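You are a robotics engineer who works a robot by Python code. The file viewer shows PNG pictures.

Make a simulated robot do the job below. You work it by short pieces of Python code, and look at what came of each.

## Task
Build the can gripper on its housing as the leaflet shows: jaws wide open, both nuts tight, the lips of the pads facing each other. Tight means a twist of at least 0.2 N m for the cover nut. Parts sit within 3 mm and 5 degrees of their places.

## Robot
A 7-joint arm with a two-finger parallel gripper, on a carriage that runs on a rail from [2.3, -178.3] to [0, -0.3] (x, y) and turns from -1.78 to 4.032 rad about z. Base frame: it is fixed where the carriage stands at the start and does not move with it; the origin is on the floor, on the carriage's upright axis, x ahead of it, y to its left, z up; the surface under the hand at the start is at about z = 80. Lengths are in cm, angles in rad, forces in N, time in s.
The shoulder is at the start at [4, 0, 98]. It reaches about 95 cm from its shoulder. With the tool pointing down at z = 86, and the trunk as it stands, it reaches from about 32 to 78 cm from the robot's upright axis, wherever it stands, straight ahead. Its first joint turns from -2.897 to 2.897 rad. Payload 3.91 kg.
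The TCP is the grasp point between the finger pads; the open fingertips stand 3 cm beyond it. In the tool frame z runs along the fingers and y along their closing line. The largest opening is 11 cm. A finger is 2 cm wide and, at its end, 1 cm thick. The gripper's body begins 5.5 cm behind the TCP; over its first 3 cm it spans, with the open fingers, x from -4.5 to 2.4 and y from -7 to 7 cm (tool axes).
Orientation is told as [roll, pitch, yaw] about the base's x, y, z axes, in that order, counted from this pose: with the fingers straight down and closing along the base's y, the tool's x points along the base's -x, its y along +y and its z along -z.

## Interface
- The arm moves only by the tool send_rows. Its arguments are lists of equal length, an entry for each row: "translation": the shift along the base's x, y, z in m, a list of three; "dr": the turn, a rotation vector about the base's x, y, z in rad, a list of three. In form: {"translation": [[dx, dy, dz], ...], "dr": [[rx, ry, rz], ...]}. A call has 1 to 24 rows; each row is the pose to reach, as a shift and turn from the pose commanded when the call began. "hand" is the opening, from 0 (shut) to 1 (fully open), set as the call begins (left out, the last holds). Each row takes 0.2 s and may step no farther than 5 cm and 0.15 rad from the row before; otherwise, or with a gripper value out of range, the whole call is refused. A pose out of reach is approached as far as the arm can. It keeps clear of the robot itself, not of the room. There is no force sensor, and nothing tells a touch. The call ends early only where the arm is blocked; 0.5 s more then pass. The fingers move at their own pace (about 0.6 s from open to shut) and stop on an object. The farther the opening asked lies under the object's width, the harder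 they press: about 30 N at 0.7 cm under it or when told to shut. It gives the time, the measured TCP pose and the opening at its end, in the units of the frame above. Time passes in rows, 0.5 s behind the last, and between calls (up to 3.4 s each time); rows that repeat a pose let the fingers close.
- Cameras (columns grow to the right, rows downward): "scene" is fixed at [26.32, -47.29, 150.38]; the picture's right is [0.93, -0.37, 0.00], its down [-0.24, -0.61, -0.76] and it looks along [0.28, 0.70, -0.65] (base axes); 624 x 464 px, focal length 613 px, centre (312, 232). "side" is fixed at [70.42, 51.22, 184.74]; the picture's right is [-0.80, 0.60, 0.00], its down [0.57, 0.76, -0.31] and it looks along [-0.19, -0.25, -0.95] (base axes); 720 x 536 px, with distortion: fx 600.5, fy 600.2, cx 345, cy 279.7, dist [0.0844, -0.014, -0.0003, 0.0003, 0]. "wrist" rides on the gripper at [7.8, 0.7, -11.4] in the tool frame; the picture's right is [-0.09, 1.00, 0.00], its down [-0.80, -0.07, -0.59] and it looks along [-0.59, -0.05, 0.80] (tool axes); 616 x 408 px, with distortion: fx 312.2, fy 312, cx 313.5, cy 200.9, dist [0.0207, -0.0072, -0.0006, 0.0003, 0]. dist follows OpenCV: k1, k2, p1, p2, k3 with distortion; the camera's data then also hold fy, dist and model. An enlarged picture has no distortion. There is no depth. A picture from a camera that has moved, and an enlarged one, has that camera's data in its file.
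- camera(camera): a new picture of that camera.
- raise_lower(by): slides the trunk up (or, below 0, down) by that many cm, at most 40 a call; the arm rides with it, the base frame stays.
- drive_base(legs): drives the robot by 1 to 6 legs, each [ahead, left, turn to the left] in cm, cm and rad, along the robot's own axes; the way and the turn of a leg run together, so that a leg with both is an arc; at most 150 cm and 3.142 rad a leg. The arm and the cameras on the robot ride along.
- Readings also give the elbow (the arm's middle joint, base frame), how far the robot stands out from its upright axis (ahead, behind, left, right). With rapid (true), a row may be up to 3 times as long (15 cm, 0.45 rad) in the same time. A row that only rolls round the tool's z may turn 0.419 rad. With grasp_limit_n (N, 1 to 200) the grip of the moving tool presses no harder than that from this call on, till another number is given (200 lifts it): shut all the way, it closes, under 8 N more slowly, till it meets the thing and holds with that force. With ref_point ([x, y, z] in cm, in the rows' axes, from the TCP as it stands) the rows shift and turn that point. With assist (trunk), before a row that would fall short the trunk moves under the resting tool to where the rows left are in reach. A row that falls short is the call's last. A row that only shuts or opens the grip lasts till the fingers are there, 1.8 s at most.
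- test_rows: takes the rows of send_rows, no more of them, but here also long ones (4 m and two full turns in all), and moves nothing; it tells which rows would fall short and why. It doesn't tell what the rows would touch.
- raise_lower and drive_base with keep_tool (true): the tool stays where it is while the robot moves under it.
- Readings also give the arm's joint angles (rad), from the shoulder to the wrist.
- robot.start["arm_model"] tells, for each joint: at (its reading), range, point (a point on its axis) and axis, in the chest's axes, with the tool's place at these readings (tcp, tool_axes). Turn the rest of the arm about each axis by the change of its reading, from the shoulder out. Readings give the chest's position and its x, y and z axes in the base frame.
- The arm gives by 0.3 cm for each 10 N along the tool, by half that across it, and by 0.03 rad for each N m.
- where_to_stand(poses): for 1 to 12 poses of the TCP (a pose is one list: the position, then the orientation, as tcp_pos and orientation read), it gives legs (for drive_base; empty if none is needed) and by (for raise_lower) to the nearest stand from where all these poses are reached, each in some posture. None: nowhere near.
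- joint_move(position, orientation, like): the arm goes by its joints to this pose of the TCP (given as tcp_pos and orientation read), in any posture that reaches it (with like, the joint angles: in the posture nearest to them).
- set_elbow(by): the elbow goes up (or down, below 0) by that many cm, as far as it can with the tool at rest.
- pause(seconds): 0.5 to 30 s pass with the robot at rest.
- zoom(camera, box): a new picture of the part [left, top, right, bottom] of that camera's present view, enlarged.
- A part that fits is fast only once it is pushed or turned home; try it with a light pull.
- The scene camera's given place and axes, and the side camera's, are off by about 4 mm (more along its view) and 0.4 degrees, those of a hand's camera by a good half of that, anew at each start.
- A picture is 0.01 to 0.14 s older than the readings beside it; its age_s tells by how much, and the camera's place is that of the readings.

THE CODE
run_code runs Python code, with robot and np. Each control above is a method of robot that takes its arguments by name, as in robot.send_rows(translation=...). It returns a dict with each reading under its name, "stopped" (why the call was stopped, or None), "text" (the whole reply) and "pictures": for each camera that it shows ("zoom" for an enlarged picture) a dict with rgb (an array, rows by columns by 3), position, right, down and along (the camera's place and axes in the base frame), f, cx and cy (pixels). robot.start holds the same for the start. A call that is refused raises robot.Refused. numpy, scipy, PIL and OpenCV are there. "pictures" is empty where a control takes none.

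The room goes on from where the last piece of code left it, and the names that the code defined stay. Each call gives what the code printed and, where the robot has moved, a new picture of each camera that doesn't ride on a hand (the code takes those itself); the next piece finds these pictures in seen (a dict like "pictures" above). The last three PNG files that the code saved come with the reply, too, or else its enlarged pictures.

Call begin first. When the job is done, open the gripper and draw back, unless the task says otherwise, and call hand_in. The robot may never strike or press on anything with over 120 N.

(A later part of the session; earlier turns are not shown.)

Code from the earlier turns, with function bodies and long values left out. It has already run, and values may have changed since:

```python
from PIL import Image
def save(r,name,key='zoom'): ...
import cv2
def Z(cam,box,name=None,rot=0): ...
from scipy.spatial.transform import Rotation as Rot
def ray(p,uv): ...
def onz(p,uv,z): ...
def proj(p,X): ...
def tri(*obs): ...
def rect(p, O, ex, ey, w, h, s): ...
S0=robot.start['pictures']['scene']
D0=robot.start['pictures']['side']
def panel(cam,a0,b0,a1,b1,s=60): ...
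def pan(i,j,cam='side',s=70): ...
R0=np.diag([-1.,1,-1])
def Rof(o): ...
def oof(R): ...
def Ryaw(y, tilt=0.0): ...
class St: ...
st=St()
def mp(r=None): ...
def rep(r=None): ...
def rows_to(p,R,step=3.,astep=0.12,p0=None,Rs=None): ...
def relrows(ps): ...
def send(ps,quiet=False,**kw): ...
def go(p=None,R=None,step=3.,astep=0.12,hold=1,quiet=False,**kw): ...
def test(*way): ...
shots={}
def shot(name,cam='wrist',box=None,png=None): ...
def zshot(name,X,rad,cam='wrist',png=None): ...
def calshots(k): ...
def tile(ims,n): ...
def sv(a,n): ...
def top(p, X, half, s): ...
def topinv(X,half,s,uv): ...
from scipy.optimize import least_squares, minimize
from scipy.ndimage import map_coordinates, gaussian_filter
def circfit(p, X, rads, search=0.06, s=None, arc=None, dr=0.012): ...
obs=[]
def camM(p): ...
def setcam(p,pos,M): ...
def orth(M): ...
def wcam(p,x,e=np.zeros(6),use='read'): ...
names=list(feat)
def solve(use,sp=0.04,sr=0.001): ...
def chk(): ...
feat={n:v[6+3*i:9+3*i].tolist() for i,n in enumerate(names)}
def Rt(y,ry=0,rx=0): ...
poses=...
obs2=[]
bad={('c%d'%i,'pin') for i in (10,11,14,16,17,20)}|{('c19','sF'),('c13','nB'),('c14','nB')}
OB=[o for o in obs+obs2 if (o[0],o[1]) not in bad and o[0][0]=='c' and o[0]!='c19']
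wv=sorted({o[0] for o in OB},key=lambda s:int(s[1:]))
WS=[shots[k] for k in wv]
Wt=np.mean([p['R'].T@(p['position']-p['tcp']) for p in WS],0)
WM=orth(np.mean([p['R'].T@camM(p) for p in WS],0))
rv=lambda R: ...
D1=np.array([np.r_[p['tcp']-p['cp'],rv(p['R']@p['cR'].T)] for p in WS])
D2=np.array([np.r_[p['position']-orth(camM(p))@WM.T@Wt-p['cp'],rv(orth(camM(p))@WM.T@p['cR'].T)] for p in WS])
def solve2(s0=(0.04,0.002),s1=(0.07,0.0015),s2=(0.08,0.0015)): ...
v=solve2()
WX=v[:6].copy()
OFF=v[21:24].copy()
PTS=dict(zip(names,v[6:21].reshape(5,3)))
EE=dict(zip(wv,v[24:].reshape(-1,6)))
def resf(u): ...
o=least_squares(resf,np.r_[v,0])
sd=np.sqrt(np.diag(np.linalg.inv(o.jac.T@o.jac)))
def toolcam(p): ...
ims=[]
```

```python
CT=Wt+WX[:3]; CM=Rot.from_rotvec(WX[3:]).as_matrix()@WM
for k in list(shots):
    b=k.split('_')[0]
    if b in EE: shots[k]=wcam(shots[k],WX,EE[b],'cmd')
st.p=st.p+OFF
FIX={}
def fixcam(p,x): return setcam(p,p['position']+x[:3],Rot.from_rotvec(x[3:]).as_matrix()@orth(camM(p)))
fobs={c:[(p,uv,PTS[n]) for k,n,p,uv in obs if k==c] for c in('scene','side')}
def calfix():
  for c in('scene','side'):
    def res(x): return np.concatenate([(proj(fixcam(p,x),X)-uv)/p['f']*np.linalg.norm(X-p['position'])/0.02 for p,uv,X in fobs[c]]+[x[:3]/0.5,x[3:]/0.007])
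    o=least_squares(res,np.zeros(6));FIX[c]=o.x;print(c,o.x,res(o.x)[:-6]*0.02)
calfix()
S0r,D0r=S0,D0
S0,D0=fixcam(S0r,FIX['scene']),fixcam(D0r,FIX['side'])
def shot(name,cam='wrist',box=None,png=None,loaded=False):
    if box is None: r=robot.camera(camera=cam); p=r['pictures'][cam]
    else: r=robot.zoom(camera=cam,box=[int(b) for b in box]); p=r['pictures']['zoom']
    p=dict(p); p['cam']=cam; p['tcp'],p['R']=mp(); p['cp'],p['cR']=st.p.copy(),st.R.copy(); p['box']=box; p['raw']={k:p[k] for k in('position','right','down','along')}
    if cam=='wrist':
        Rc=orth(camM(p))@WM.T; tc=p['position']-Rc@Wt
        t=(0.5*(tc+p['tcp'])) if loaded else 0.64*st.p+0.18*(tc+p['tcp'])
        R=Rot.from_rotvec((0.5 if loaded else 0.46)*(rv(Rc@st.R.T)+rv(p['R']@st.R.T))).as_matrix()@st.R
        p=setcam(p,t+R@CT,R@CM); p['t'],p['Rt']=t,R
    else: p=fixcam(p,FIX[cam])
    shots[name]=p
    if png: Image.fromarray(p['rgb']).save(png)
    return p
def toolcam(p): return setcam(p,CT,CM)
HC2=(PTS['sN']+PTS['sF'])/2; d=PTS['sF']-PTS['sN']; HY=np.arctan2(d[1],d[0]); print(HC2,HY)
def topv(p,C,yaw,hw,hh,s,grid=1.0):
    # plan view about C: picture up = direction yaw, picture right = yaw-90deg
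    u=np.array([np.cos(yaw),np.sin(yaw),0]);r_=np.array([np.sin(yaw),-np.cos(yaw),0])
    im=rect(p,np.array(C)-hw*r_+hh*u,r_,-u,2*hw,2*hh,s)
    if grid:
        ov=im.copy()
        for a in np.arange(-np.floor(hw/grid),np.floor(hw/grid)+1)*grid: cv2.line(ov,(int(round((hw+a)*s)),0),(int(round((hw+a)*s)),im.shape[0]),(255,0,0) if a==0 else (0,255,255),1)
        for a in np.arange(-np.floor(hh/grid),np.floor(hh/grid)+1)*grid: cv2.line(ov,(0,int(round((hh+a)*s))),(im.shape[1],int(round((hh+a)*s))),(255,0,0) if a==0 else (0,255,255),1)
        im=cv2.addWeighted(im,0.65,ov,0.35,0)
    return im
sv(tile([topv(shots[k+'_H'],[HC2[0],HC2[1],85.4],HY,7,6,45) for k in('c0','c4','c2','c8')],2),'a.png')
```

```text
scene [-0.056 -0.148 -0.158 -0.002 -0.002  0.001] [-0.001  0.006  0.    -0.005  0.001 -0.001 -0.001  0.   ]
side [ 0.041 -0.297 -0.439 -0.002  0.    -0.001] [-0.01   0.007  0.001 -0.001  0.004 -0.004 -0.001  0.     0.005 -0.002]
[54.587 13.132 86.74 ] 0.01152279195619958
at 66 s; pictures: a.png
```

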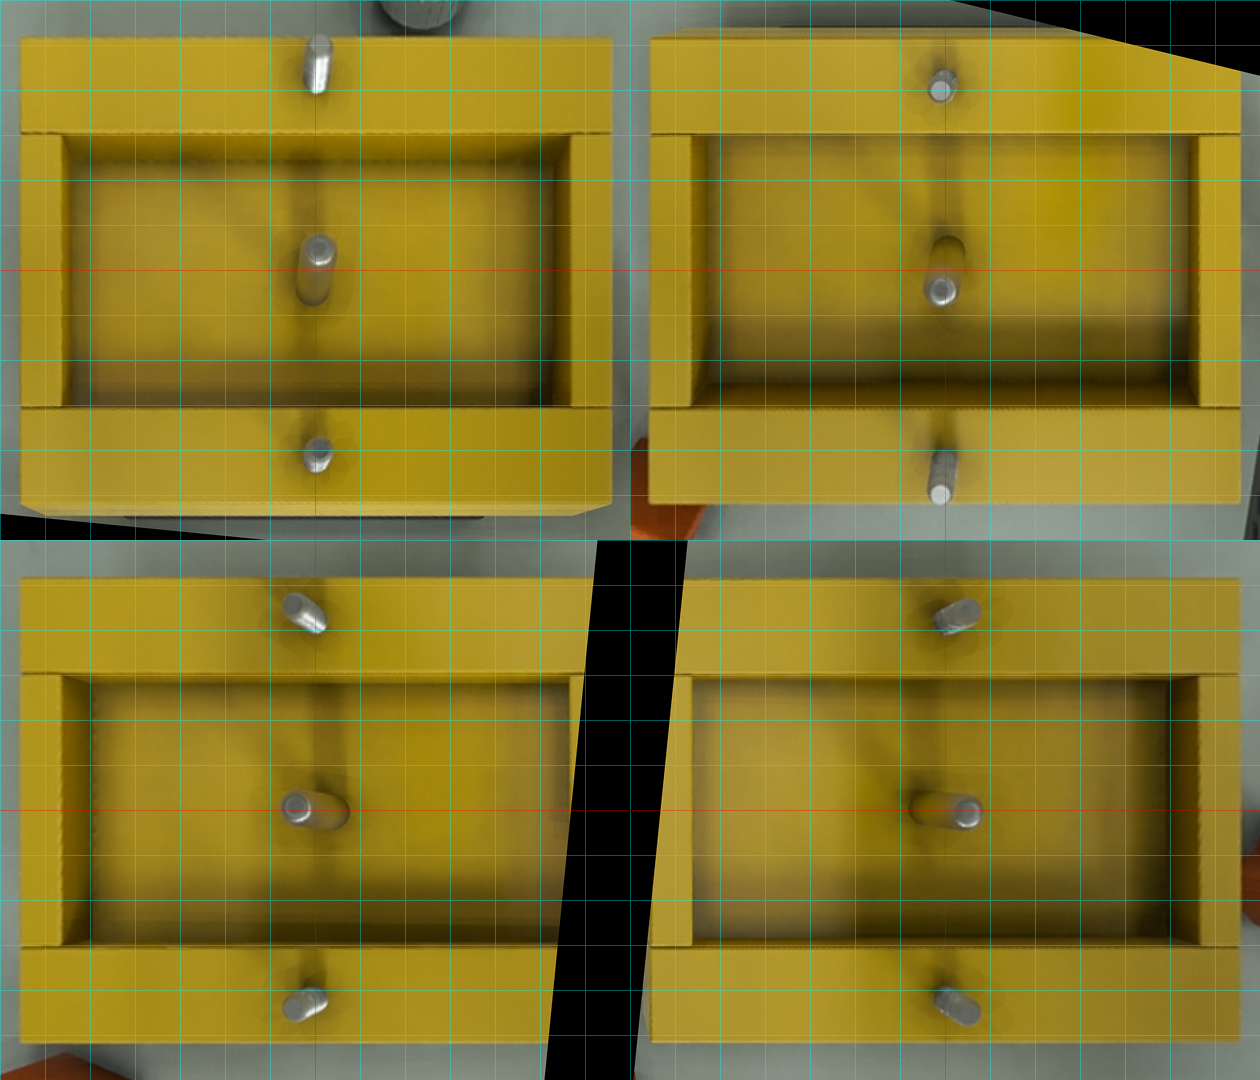

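```python
go([46,5,108],Ryaw(0),hold=1)
for uv in[(530,400),(600,343),(715,250)]: print([onz(D0,uv,z) for z in (0,8)])
for uv in[(80,416),(150,397),(220,378)]: print('scene skirt bottom',onz(S0,uv,0))
for uv in[(166,147),(240,132),(320,116)]: print('table edge',onz(S0,uv,80))
for uv in[(549,428),(490,482),(432,534)]: print('table edge side',onz(D0,uv,80))
RA0=[47.5,47,81.1];RB0=[52.5,59,81.1];PN0=[63,49.8,81.1]
ims=[]
for n,X in(('rA',RA0),('rB',RB0),('pn',PN0)):
    for cam in('side','scene'):
        p=zshot(cam+'_'+n,X,6.5,cam); ims.append(topv(p,X,0,6,6,40))
sv(tile([ims[i] for i in(0,2,4,1,3,5)],3),'a.png')
Z('side',[400,220,720,536],'b.png');
```

```text
t67.4 pos [ 46.04   5.18 108.08] ori [-0.003  0.    -0.001] gap 3.26 | err [0.04 0.18 0.08] [-0.003  0.    -0.001] | None
[array([12.433, 65.979,  0.   ]), array([14.952, 65.326,  8.   ])]
[array([-16.44,  65.9 ,   0.  ]), array([-12.668,  65.25 ,   8.   ])]
[array([-66.423,  65.51 ,   0.   ]), array([-60.481,  64.877,   8.   ])]
scene skirt bottom [ 2.363 65.14   0.   ]
scene skirt bottom [21.571 64.124  0.   ]
scene skirt bottom [41.876 63.049  0.   ]
table edge [38.501 64.497 80.   ]
table edge [54.565 64.506 80.   ]
table edge [73.235 64.428 80.   ]
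table edge side [38.276 64.671 80.   ]
table edge side [51.803 65.174 80.   ]
table edge side [64.299 65.43  80.   ]
at 67 s; pictures: scene, side, a.png, b.png
```

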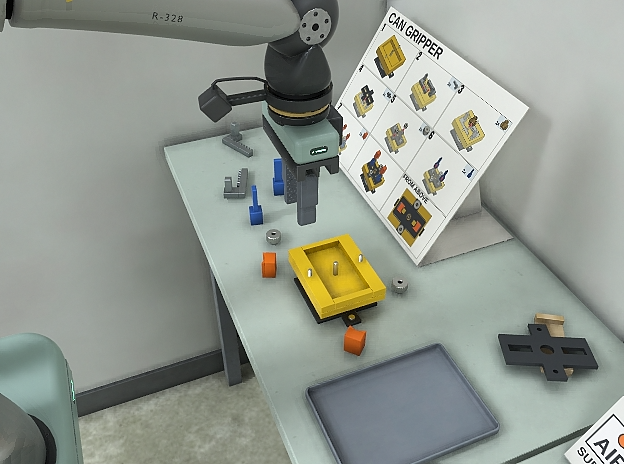

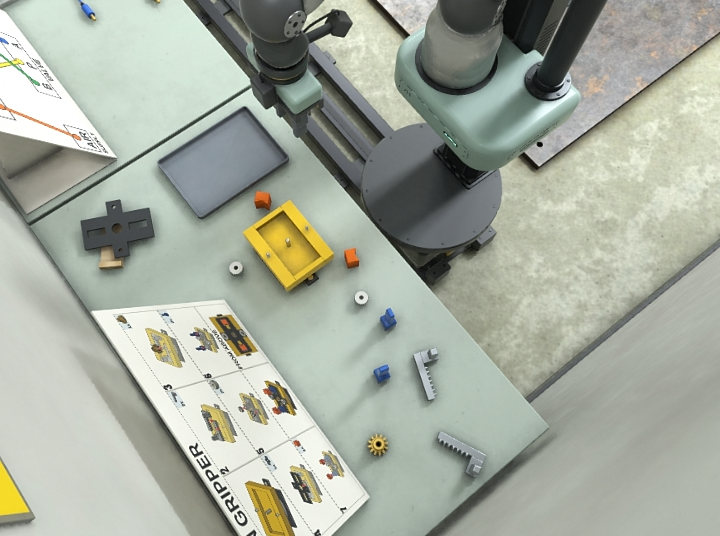

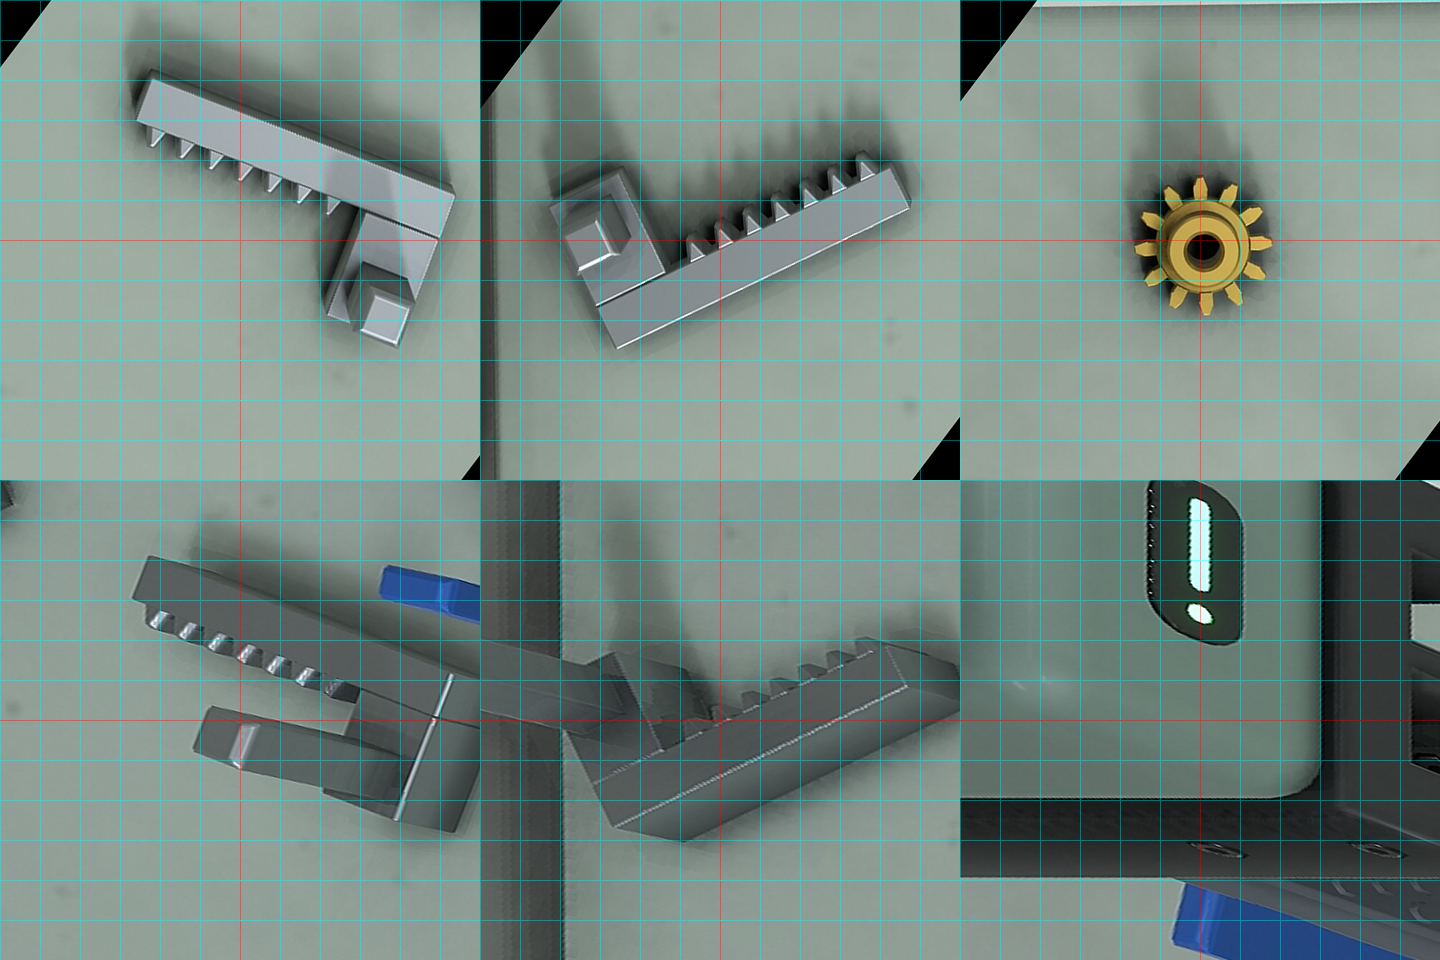

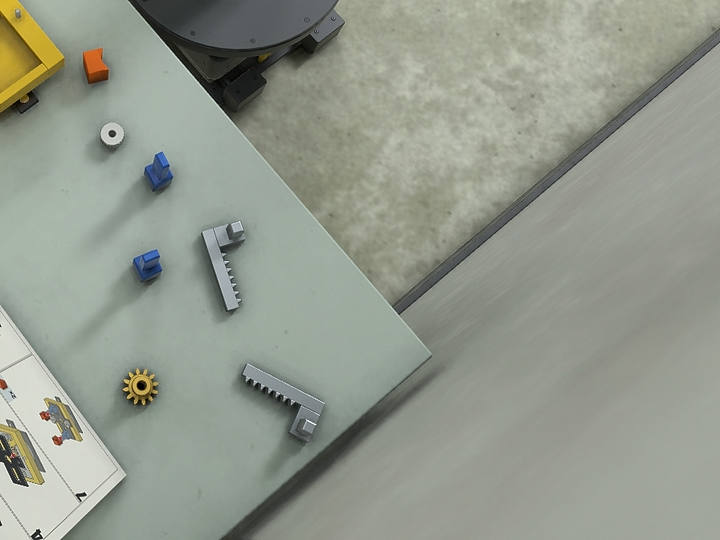

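```python
yA=np.radians(-111.5)
test(([46.3,43.5,100],Ryaw(0)),([46.3,43.5,94],Ryaw(yA)),([46.3,43.5,84.5],Ryaw(yA)))
go([46.3,43.5,100],Ryaw(0),hand=0.5)
go([50,46,93],Ryaw(0),hold=3); zshot('rA1',[48,45.8,81.1],5.5); 
go([46.8,44.5,93],Ryaw(yA),hold=3); zshot('rA2',[48,45.8,81.1],6); shot('w',png='b.png')
C=[48,45.8,81.1]
sv(tile([topv(shots[k],C,np.radians(68.5-90),5.5,3.5,65) for k in('rA1','rA2','side_rA','scene_rA')],2),'a.png')
```

```text
every row is in reach
t70.7 pos [ 46.27  43.49 100.  ] ori [-0.004  0.    -0.001] gap 5.47 | err [-0.03 -0.01  0.  ] [-0.004  0.    -0.001] | None
t72.0 pos [50.06 45.99 92.96] ori [-0.003  0.    -0.001] gap 5.47 | err [ 0.06 -0.01 -0.04] [-0.003  0.    -0.001] | None
t76.1 pos [46.86 44.51 93.13] ori [-0.003 -0.002 -1.946] gap 5.47 | err [0.06 0.01 0.13] [-0.001  0.004  0.   ] | None
at 76 s; pictures: scene, side, b.png, a.png
```

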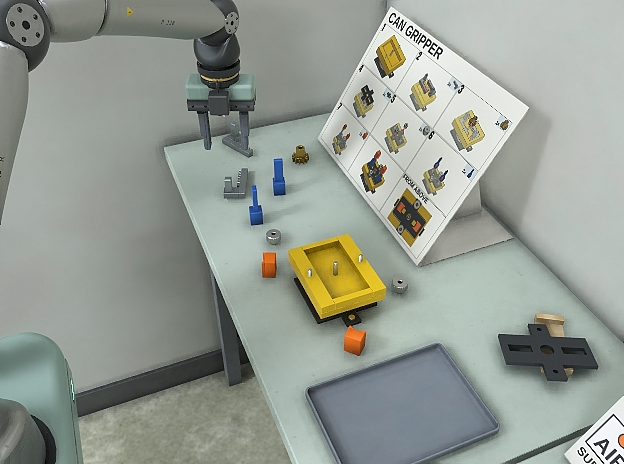

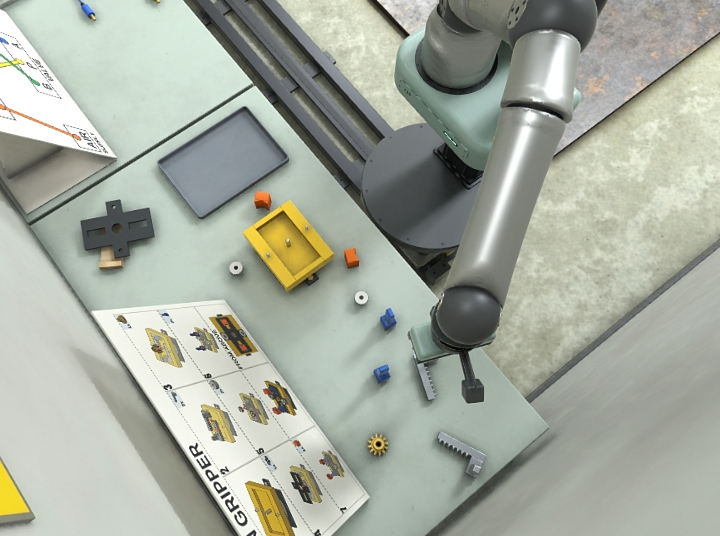

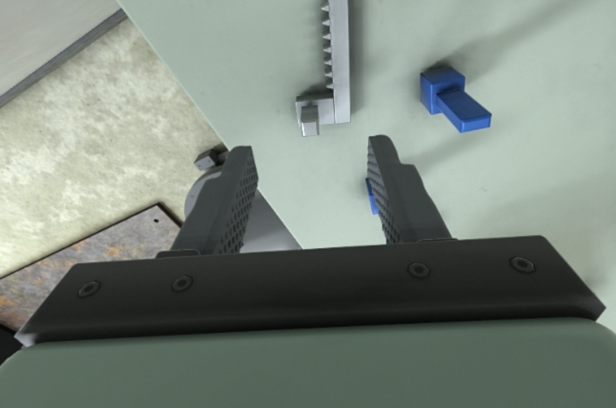

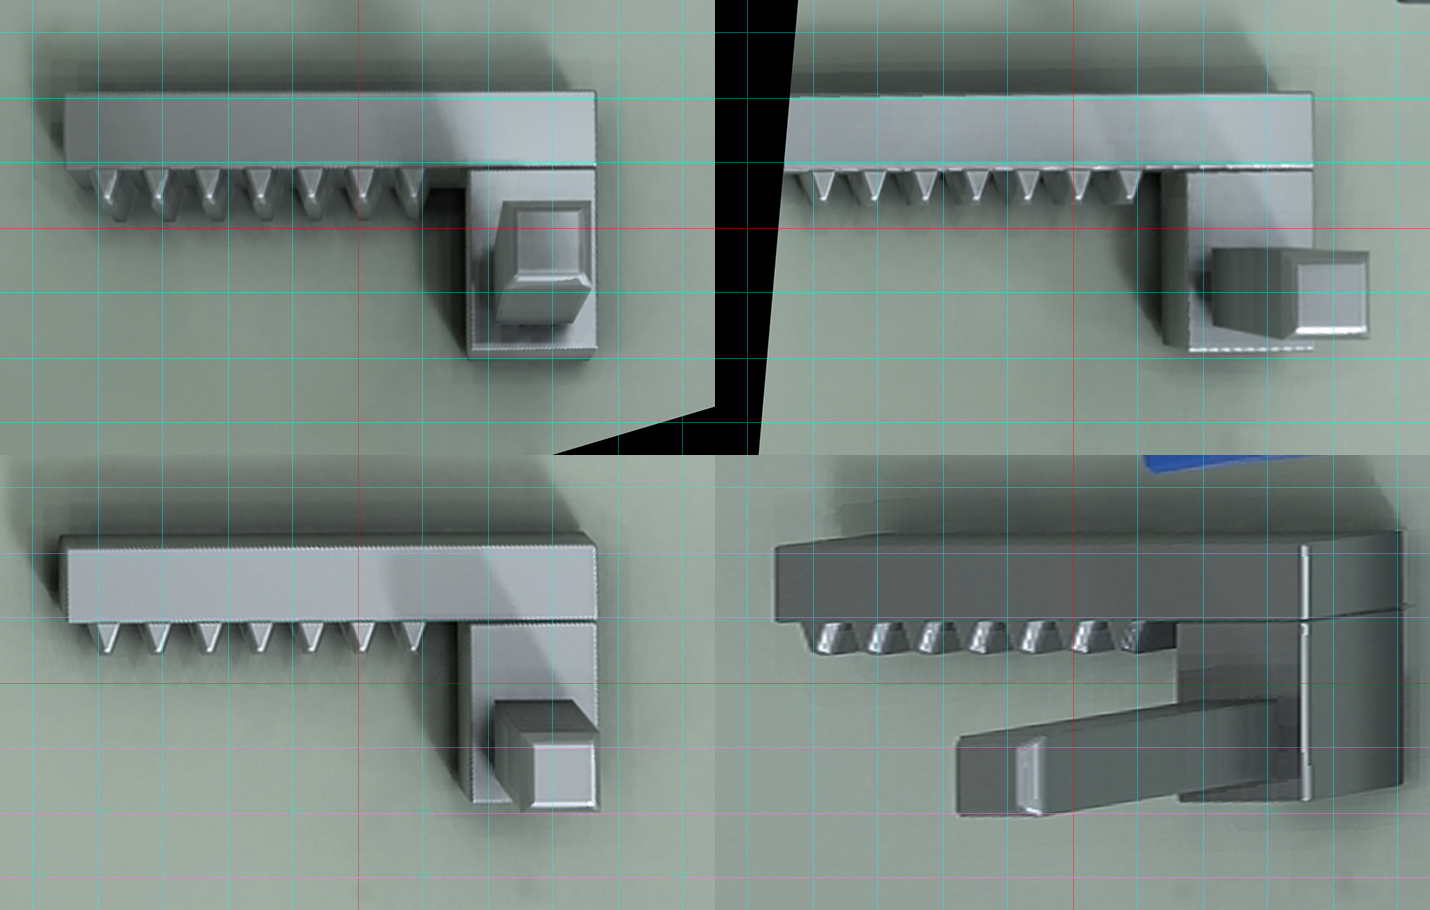

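```python
def Rz(a): return Rot.from_euler('z',a).as_matrix()
def BX(x0,x1,y0,y1,z0,z1): return (np.array([x0,y0,z0],float),np.array([x1,y1,z1],float))
def loop(pts): return [(np.array(pts[i],float),np.array(pts[(i+1)%len(pts)],float)) for i in range(len(pts))]
def rectl(x0,x1,y0,y1,z): return loop([[x0,y0,z],[x1,y0,z],[x1,y1,z],[x0,y1,z]])
def verts(x0,x1,y0,y1,z0,z1): return [(np.array([x,y,z0],float),np.array([x,y,z1],float)) for x in(x0,x1) for y in(y0,y1)]
def circ(cx,cy,z,r,n=36): return loop([[cx+r*np.cos(a),cy+r*np.sin(a),z] for a in np.linspace(0,2*np.pi,n,endpoint=False)])
def hidden(P,o,boxes,eps=0.03):
    h=np.zeros(len(P),bool)
    for (lo,hi),R,t in boxes:
        a=(P-t)@R; b=(o-t)@R; d=b-a; d[np.abs(d)<1e-9]=1e-9
        t0=(lo+eps-a)/d;t1=(hi-eps-a)/d
        tn=np.minimum(t0,t1).max(1);tf=np.maximum(t0,t1).min(1)
        h|=(tn<tf)&(tf>0)&(tn<1)
    return h
def handboxes(t,R,g):
    g=g/2
    return [(b,R,t) for b in [BX(-1.1,1.1,g-0.08,g+1.15,-6,3.08),BX(-1.1,1.1,-g-1.15,-g+0.08,-6,3.08),BX(-1.15,1.15,g,g+1.7,-6,0.8),BX(-1.15,1.15,-g-1.7,-g,-6,0.8),BX(-4.5,2.4,-7,7,-10,-5.5),BX(-4.5,4.5,-5,5,-26,-12)]]
def samples(segs,ds=0.12):
    P=[];T=[]
    for a,b in segs:
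        L=np.linalg.norm(b-a);n=max(1,int(L/ds));m=min(0.12/L,0.3) if L>0.5 else 0
        for u in m+(1-2*m)*(np.arange(n)+0.5)/n: P.append(a+(b-a)*u);T.append((b-a)/L)
    return np.array(P),np.array(T)
def fit(model,R,t,pics,free='xyw',wins=(0.25,0.12,0.06),occ=[],draw=None,prior=None):
    # pics: list of calibrated pictures (optionally with 'occ'); free: x,y,z shifts and u,v,w turns about the frame's axes
    segs,boxes=model;P,T=samples(segs);idx=['xyzuvw'.index(c) for c in free];R=R.copy();t=np.array(t,float)
    G=[np.stack([gaussian_filter(p['rgb'][...,c].astype(float),1.0) for c in range(3)],-1) for p in pics]
    for win in wins:
        data=[]
        for p,g in zip(pics,G):
            X=P@R.T+t; vis=~hidden(X,p['position'],[(b,R,t) for b in boxes]+occ+p.get('occ',[]))
            uv=proj(p,X);tt=proj(p,X+0.02*T@R.T)-uv;nrm=np.linalg.norm(tt,axis=1);n=np.stack([-tt[:,1],tt[:,0]],1)/nrm[:,None]
            sc=p['f']/np.linalg.norm(X-p['position'],axis=1);hh,ww=g.shape[:2]
            vis&=(uv[:,0]>5)&(uv[:,0]<ww-6)&(uv[:,1]>5)&(uv[:,1]<hh-6)&(nrm>0.02*sc*0.15)
            if vis.sum()==0: continue
            I=np.where(vis)[0];w=win*np.median(sc[I])+1;o=np.arange(-w,w+0.01,0.25)
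            def smp(off): 
                q=uv[I,None,:]+off[None,:,None]*n[I,None,:]
                return np.stack([map_coordinates(g[...,c],[q[...,1],q[...,0]],order=1,mode='nearest') for c in range(3)],-1)
            gr=np.linalg.norm(smp(o+0.7)-smp(o-0.7),axis=-1)
            k=(gr*np.exp(-0.5*(o/w)**2)).argmax(1);s_=gr[np.arange(len(I)),k];ok=(s_>5)&(k>0)&(k<len(o)-1)
            I=I[ok];data.append((p,I,uv[I]+o[k[ok],None]*n[I],n[I],sc[I],np.minimum(s_[ok],20)/20))
        def pose(x):
            e=np.zeros(6);e[idx]=x;return Rot.from_rotvec(e[3:]).as_matrix()@R,t+e[:3]
        def res(x):
            R1,t1=pose(x);return np.concatenate([((proj(p,P[I]@R1.T+t1)-m)*n).sum(1)/sc*w_ for p,I,m,n,sc,w_ in data])
        o=least_squares(res,np.zeros(len(idx)),loss='cauchy',f_scale=win/4);R,t=pose(o.x)
    r=res(o.x) if False else o.fun
    sd=np.sqrt(np.diag(np.linalg.pinv(o.jac.T@o.jac)))*0.05
    print('fit t',t,'rpy',Rot.from_matrix(R).as_euler('xyz',degrees=True),'n',len(r),'med',round(float(np.median(np.abs(r))),3),'sd',sd)
    if draw: sv(tile([overlay(model,R,t,p,occ) for p in pics],2),draw)
    return R,t
def overlay(model,R,t,p,occ=[],im=None,col=(255,0,0)):
    segs,boxes=model;P,T=samples(segs,0.1);X=P@R.T+t
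    vis=~hidden(X,p['position'],[(b,R,t) for b in boxes]+occ+p.get('occ',[]));im=p['rgb'].copy() if im is None else im
    for q in proj(p,X[vis]): cv2.circle(im,(int(q[0]*16),int(q[1]*16)),12,col,-1,cv2.LINE_AA,4)
    return im
# rack frame: origin post centre at the bar's top; x toward the bar's outer edge, y along the bar
def mkrack(ph=2.7,th=1.15):
    s=loop([[2.985,-0.965,0],[2.985,7.185,0],[1.815,7.185,0],[1.815,0.985,0],[-0.985,0.985,0],[-0.985,-0.965,0]])
    s=[x for i,x in enumerate(s) if i!=2]+verts(-.6,.6,-.6,.6,0,ph-0.3)+rectl(-.6,.6,-.6,.6,0)+rectl(-.48,.48,-.48,.48,ph)
    return s,[BX(1.815,2.985,-.965,7.185,-th,0),BX(-.985,1.815,-.965,.985,-th,0),BX(-.6,.6,-.6,.6,0,ph-0.2)]
a=np.radians(-21.5);tA=np.array(C)+Rz(a)@[-0.885,-2.715,0.05]
pics=[shots[k] for k in('rA1','rA2','side_rA','scene_rA')]
def planpt(C,yaw,hw,hh,s,uv): return np.array(C)+Rz(yaw)@[hh-uv[1]/s,hw-uv[0]/s,0]
print(tri(*[(p,proj(p,planpt(C,a,5.5,3.5,65,uv))) for p,uv in zip(pics,[(548,243),(1330-715,295),(564,773-455),(991-715,776-455)])]))
RACK=mkrack(2.75)
RA,tA=fit(RACK,Rz(a),tA,pics,'xyzw',draw='a.png')
for p in pics: fit(RACK,RA,tA,[p],'xyw')
```

```text
(array([46.209, 43.588, 83.94 ]), [0.047, 0.034, 0.031, 0.054])
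fit t [46.19  43.606 81.127] rpy [  0.      0.    -21.157] n 939 med 0.02 sd [0.006 0.006 0.014 0.002]
fit t [46.178 43.629 81.127] rpy [  0.      0.    -21.348] n 251 med 0.006 sd [0.007 0.007 0.002]
fit t [46.149 43.581 81.127] rpy [  0.      0.    -20.978] n 236 med 0.008 sd [0.008 0.011 0.002]
fit t [46.196 43.583 81.127] rpy [  0.      0.    -21.075] n 226 med 0.006 sd [0.008 0.008 0.002]
fit t [46.266 43.709 81.127] rpy [  0.      0.    -21.482] n 235 med 0.005 sd [0.007 0.016 0.004]
at 76 s; pictures: a.png
```

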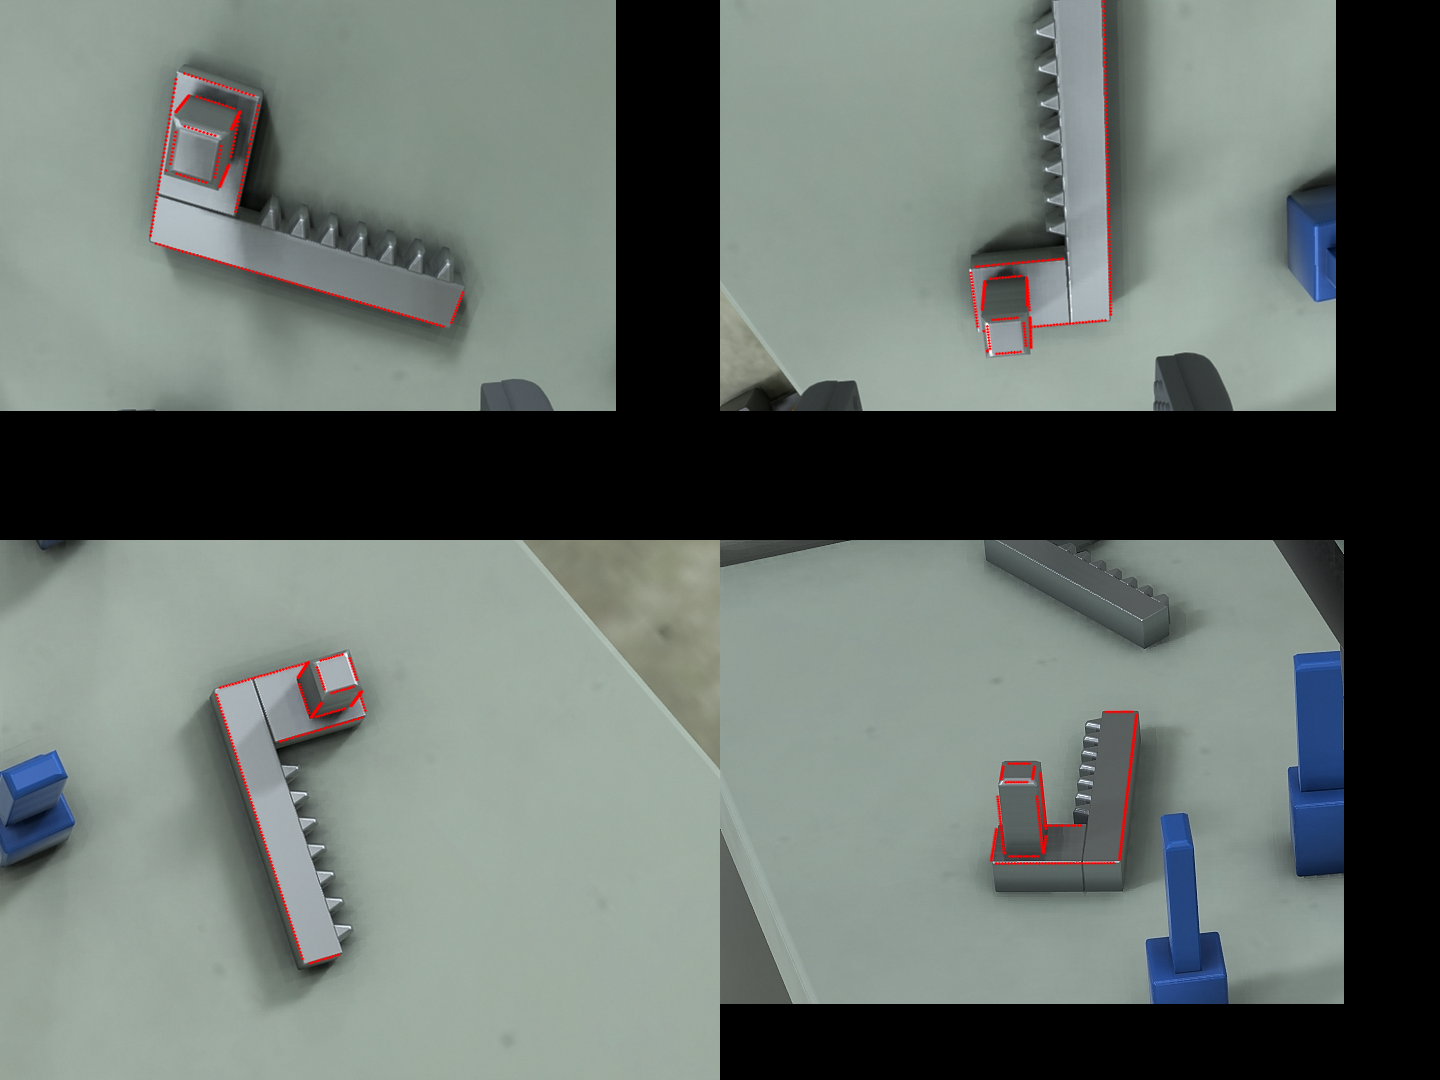

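```python
def mkh(d=1.15):
    s=rectl(-5.17,5.17,-6.56,6.56,0)+rectl(-3.03,3.03,-5.65,5.65,0)
    b=[BX(3.03,5.17,-6.56,6.56,-2,0),BX(-5.17,-3.03,-6.56,6.56,-2,0),BX(-3.1,3.1,5.65,6.56,-2,0),BX(-3.1,3.1,-6.56,-5.65,-2,0),BX(-5.17,5.17,-6.56,6.56,-2,-d),BX(-.45,.45,-.45,.45,-d,1.25),BX(3.85,4.55,-.35,.35,0,1.4),BX(-4.55,-3.85,-.35,.35,0,1.4)]
    return s,b
HOUS=mkh()
pics=[shots[k+'_H'] for k in('c0','c2','c4','c8','c10','c11','c17','c18')]
RH,tH=fit(HOUS,Rz(HY),[HC2[0],HC2[1],85.42],pics,'xyzw',wins=(0.12,0.06))
fl=(rectl(-3.03,3.03,-5.65,5.65,0),[(b[0]+[0,0,1.15],b[1]+[0,0,1.15]) for b in HOUS[1]])
fit(fl,RH,tH-[0,0,1.15],pics,'z',wins=(0.08,0.05))
RACK=mkrack(2.8,1.17)
tA=np.array([46.18,43.6,81.15]);aA=np.radians(-21.15)
go([tA[0],tA[1],90],Ryaw(aA-np.pi/2),hand=0.25)
go([tA[0],tA[1],84.5],step=1.5,hold=2)
def wz(name,X,rad,png=None,loaded=False):
    P=shot('_tmp',loaded=loaded);c=proj(P,X);d=np.linalg.norm(np.array(X)-P['position']);h=max(rad/d*P['f'],34);w=h*616/408
    c[0]=np.clip(c[0],w,616-w);c[1]=np.clip(c[1],h,408-h)
    p=shot(name,box=[max(0,c[0]-w),max(0,c[1]-h),min(616,c[0]+w),min(408,c[1]+h)],png=png,loaded=loaded);p['occ']=handboxes(p['t'],p['Rt'],st.last['finger_gap']);return p
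p=wz('g',tA+[0,0,0.5],4.5)
R1,t1=fit(RACK,Rz(aA),tA,[p],'xyw',draw='a.png');print(p['t'],oof(p['Rt']))
```

```text
fit t [54.577 13.125 85.412] rpy [0.    0.    0.718] n 4739 med 0.013 sd [0.002 0.002 0.003 0.   ]
fit t [54.577 13.125 84.209] rpy [0.    0.    0.718] n 1389 med 0.014 sd [0.009]
t76.9 pos [46.27 43.58 90.03] ori [-0.004 -0.002 -1.937] gap 2.79 | err [ 0.09 -0.02  0.03] [-0.     0.004  0.003] | None
t78.2 pos [46.27 43.56 84.41] ori [-0.004 -0.002 -1.937] gap 2.79 | err [ 0.09 -0.04 -0.09] [-0.     0.004  0.003] | None
fit t [46.228 43.628 81.15 ] rpy [  0.      0.    -20.906] n 186 med 0.008 sd [0.009 0.013 0.007]
[46.157 43.606 84.484] [-0.003 -0.001 -1.937]
at 78 s; pictures: scene, side, a.png
```

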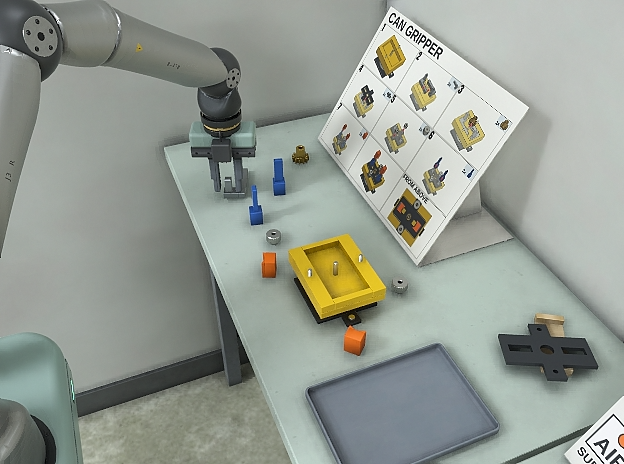

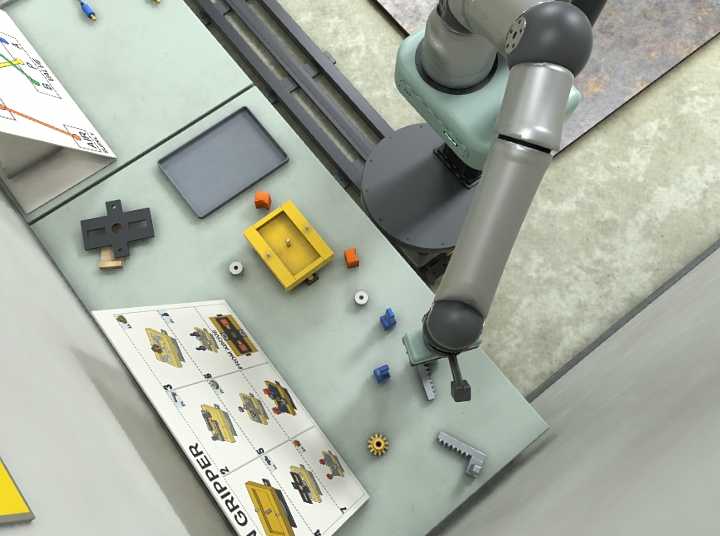

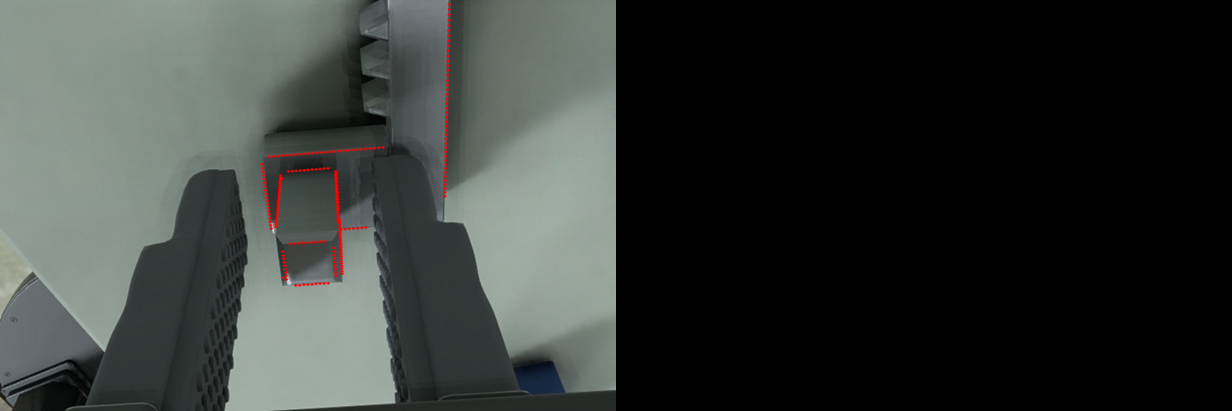

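```python
def tile(ims,n):
    n=min(n,len(ims));h=max(i.shape[0] for i in ims);w=max(i.shape[1] for i in ims)
    out=np.zeros((h*((len(ims)+n-1)//n),w*n,3),np.uint8)
    for k,i in enumerate(ims): out[k//n*h:k//n*h+i.shape[0],k%n*w:k%n*w+i.shape[1]]=i
    return out
HOUS=mkh(1.2);tH=np.array([54.582,13.128,85.41]);aH=np.radians(0.70);RH=Rz(aH);HOCC=[(b,RH,tH) for b in HOUS[1]]
def Hp(x,y,z): return tH+RH@[x,y,z]
go(hand=0,hold=5)
gR,gt=st.R.T@Rz(aA),st.R.T@(tA-st.p)   # part in tool
go(st.p+[0,0,1.5],step=0.5,hold=1)
go([46.18,43.6,96],step=2.5)
go(Hp(0.0,-4.45,11),Ryaw(aH-np.pi/2),step=2.5)
go(Hp(0.0,-4.45,7),step=2,hold=2)
def fz(name,X,rad,cam):
    p=zshot(name,X,rad,cam);p['occ']=handboxes(st.p,st.R,st.last['finger_gap']);return p
def look(X,rad,cams=('wrist','scene','side'),loaded=False):
    return [wz('l_w',X,rad,loaded=loaded) if c=='wrist' else fz('l_'+c,X,rad,c) for c in cams]
Rp,tp=st.R@gR,st.p+st.R@gt
pics=look(tp+Rp@[1,2.5,0],5.5)
R1,t1=fit(RACK,Rp,tp,pics,'xyzuvw',draw='a.png');print('expected',tp)
for p in pics: fit(RACK,R1,t1,[p],'xyw')
```

```text
t79.8 pos [46.27 43.56 84.41] ori [-0.004  0.    -1.937] gap 1.16 | err [ 0.09 -0.04 -0.09] [0.001 0.004 0.003] | None
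t80.7 pos [46.14 43.6  85.99] ori [-0.004 -0.004 -1.937] gap 1.16 | err [-0.04  0.   -0.01] [-0.002  0.005  0.003] | None
t82.0 pos [46.14 43.53 96.02] ori [-0.004 -0.004 -1.937] gap 1.16 | err [-0.04 -0.07  0.02] [-0.002  0.005  0.003] | None
t85.5 pos [54.66  8.58 96.38] ori [ 0.007 -0.003 -1.561] gap 1.16 | err [ 0.024 -0.098 -0.03 ] [-0.003 -0.007 -0.002] | None
t86.4 pos [54.54  8.69 92.36] ori [ 0.007 -0.003 -1.561] gap 1.16 | err [-0.096  0.012 -0.05 ] [-0.003 -0.007 -0.002] | None
fit t [54.538  8.831 88.986] rpy [ 1.028 -0.241  0.278] n 340 med 0.009 sd [0.011 0.01  0.013 0.007 0.007 0.002]
expected [54.636  8.678 89.06 ]
fit t [54.563  8.728 88.986] rpy [ 1.028 -0.241  0.499] n 126 med 0.006 sd [0.016 0.011 0.004]
fit t [54.518  8.823 88.986] rpy [ 1.028 -0.241  0.552] n 85 med 0.005 sd [0.012 0.016 0.013]
fit t [54.528  8.838 88.986] rpy [ 1.028 -0.241  0.233] n 131 med 0.006 sd [0.016 0.01  0.004]
at 86 s; pictures: scene, side, a.png
```

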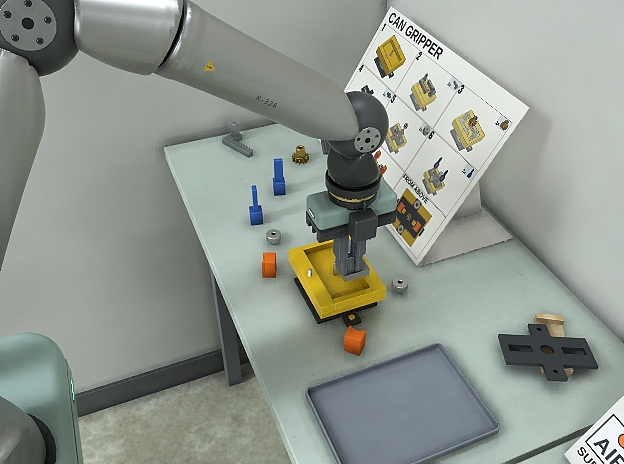

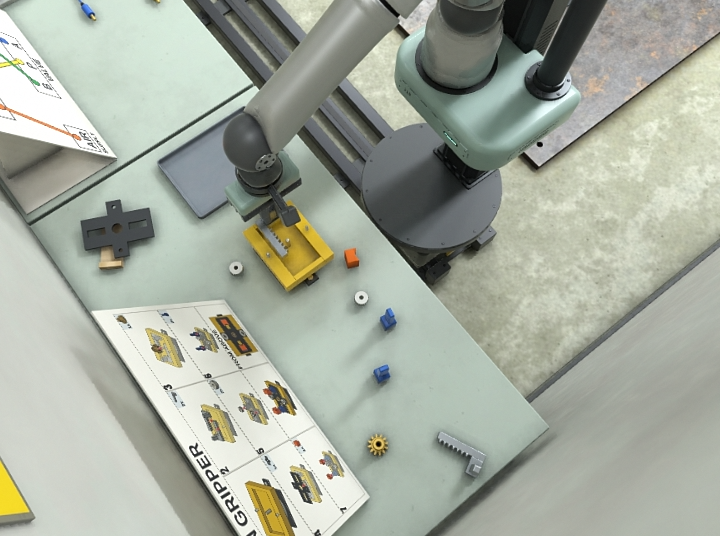

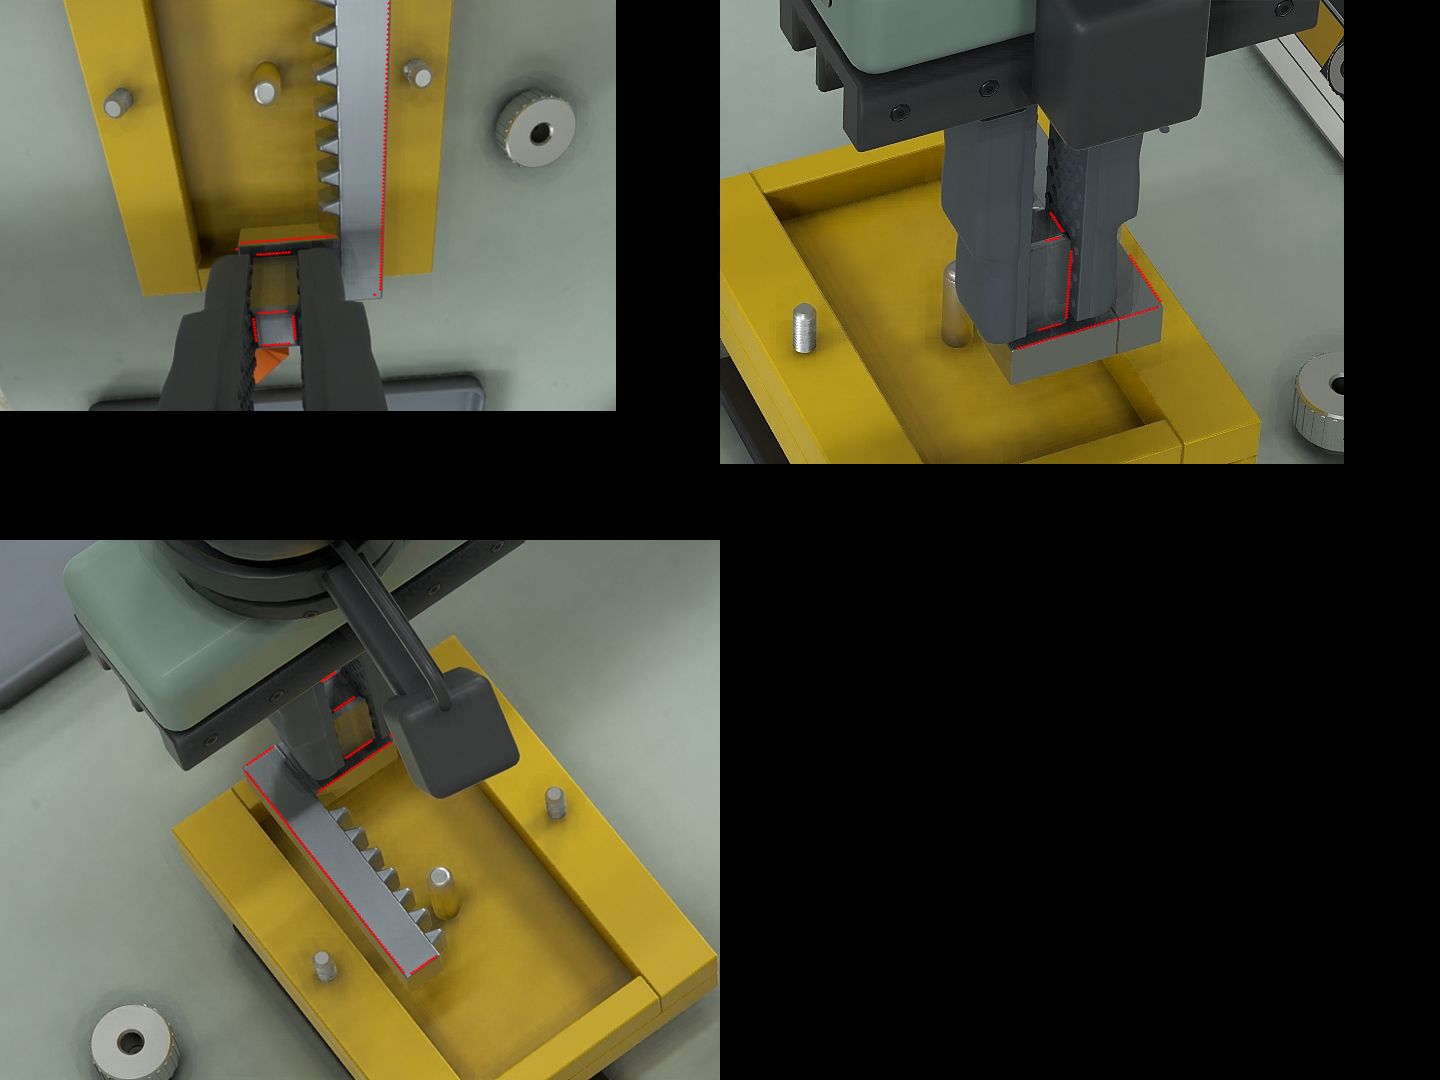

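```python
def reloc(p,occ=[],free='xyzw',model=None,wins=(0.2,0.1,0.05)):
    R1,t1=fit(model or HOUS,RH,tH,[p],free,occ=occ,wins=wins)
    A=RH@R1.T; f=lambda X:A@(X-t1)+tH
    q=setcam(p,f(p['position']),A@camM(p))
    if 't' in p:
        q['t'],q['Rt']=f(p['t']),A@p['Rt'];q['occ']=handboxes(q['t'],q['Rt'],st.last['finger_gap']);print('  hand-cmd',q['t']-st.p,rv(q['Rt']@st.R.T))
    return q
def inH(R,t): return RH.T@(t-tH),Rot.from_matrix(RH.T@R).as_euler('xyz',degrees=True)
oc=[(b,R1,t1) for b in RACK[1]]+[(BX(1.2,1.9,1,7.2,-1.2,0),R1,t1)]
pics=[reloc(pics[0],oc),reloc(pics[1],oc,'xy'),reloc(pics[2],oc,'xy')]
R1,t1=fit(RACK,R1,t1,pics,'xyzuvw');print(inH(R1,t1))
for p in pics: fit(RACK,R1,t1,[p],'xyw')
```

```text
fit t [54.627 13.069 85.526] rpy [0.    0.    0.719] n 241 med 0.005 sd [0.006 0.014 0.017 0.002]
  hand-cmd [-0.125  0.077 -0.135] [-0.002 -0.006 -0.003]
fit t [54.567 13.133 85.41 ] rpy [0.  0.  0.7] n 306 med 0.007 sd [0.007 0.01 ]
fit t [54.59  13.123 85.41 ] rpy [0.  0.  0.7] n 469 med 0.013 sd [0.008 0.008]
fit t [54.534  8.819 88.969] rpy [-0.111 -0.155  0.625] n 332 med 0.006 sd [0.009 0.008 0.012 0.006 0.005 0.002]
(array([-0.101, -4.308,  3.559]), array([-0.111, -0.155, -0.075]))
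fit t [54.508  8.822 88.969] rpy [-0.111 -0.155  0.382] n 122 med 0.007 sd [0.02  0.012 0.005]
fit t [54.544  8.82  88.969] rpy [-0.111 -0.155  0.447] n 85 med 0.005 sd [0.011 0.014 0.013]
fit t [54.515  8.822 88.969] rpy [-0.111 -0.155  0.362] n 131 med 0.005 sd [0.016 0.009 0.004]
at 86 s; pictures: none, as the robot has not moved
```

```python
import io,contextlib
class Held: pass
hd=Held()
def sethand(R,t): hd.R,hd.t=st.R.T@R,st.R.T@(t-st.p)
def heldpose(): return st.R@hd.R,st.p+st.R@hd.t
PLACED=[]
def meas(model,R=None,t=None,c=(0,0,0),rad=6,cams=('wrist','scene','side'),free='xyzuvw',draw=None,extra=[],held=True,each=False,wins=(0.25,0.12,0.06),ref=None):
    global pics
    if R is None: R,t=heldpose()
    pics=look(t+R@np.array(c,float),rad,cams)
    oc=[(b,R,t) for b in model[1]+extra]+PLACED
    with contextlib.redirect_stdout(io.StringIO()):
        pics=[reloc(p,oc,model=ref) if p['cam']=='wrist' else p for p in pics]
    for p in pics:
        if p['cam']=='wrist': print('hand-cmd',p['t']-st.p,rv(p['Rt']@st.R.T))
    R1,t1=fit(model,R,t,pics,free,occ=HOCC+PLACED,draw=draw,wins=wins);print('in housing',*inH(R1,t1))
    if each:
        for p in pics: fit(model,R1,t1,[p],'xyw',occ=HOCC+PLACED,wins=wins[1:])
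    if held: sethand(R1,t1)
    return R1,t1
def put(xyz,yaw=None,level=False,**kw):
    # move so the held part's origin is at xyz (housing frame), with the given yaw (rad, housing frame)
    R,t=heldpose()
    if yaw is None: A=np.eye(3)
    elif level: A=RH@Rz(yaw)@R.T
    else:
        d=yaw+aH-Rot.from_matrix(R).as_euler('xyz')[2];A=Rz((d+np.pi)%(2*np.pi)-np.pi)
    Rn=A@st.R
    return go(Hp(*xyz)-Rn@hd.t,Rn,**kw)
sethand(R1,t1)
TE=[BX(1.2,1.9,1,7.2,-1.2,0)]
put([-0.2,-4.4,1.5],0,step=1,hold=2)
R1,t1=meas(RACK,c=(1,3,0),extra=TE)
put([-0.2,-4.4,0.15],0,step=0.5,hold=2)
R1,t1=meas(RACK,c=(1,3,0),extra=TE,draw='a.png')
```

```text
t87.5 pos [54.53  8.64 90.4 ] ori [ 0.007 -0.003 -1.561] gap 1.16 | err [-0.009  0.054  0.049] [-0.003 -0.007 -0.004] | None
hand-cmd [-0.074  0.051 -0.05 ] [-0.002 -0.005 -0.003]
fit t [54.48   8.711 87.009] rpy [-0.553  0.096  0.42 ] n 318 med 0.007 sd [0.01  0.009 0.013 0.007 0.006 0.002]
in housing [-0.156 -4.415  1.599] [-0.553  0.096 -0.28 ]
t88.6 pos [54.7   8.58 88.9 ] ori [-0.003  0.    -1.554] gap 1.16 | err [ 0.205 -0.021 -0.002] [-0.     0.003 -0.002] | None
hand-cmd [ 0.03   0.015 -0.055] [0.    0.003 0.   ]
fit t [54.508  8.683 85.544] rpy [-0.415  0.76   0.849] n 323 med 0.007 sd [0.009 0.011 0.019 0.006 0.008 0.002]
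in housing [-0.128 -4.444  0.134] [-0.415  0.76   0.149]
at 89 s; pictures: scene, side, a.png
```

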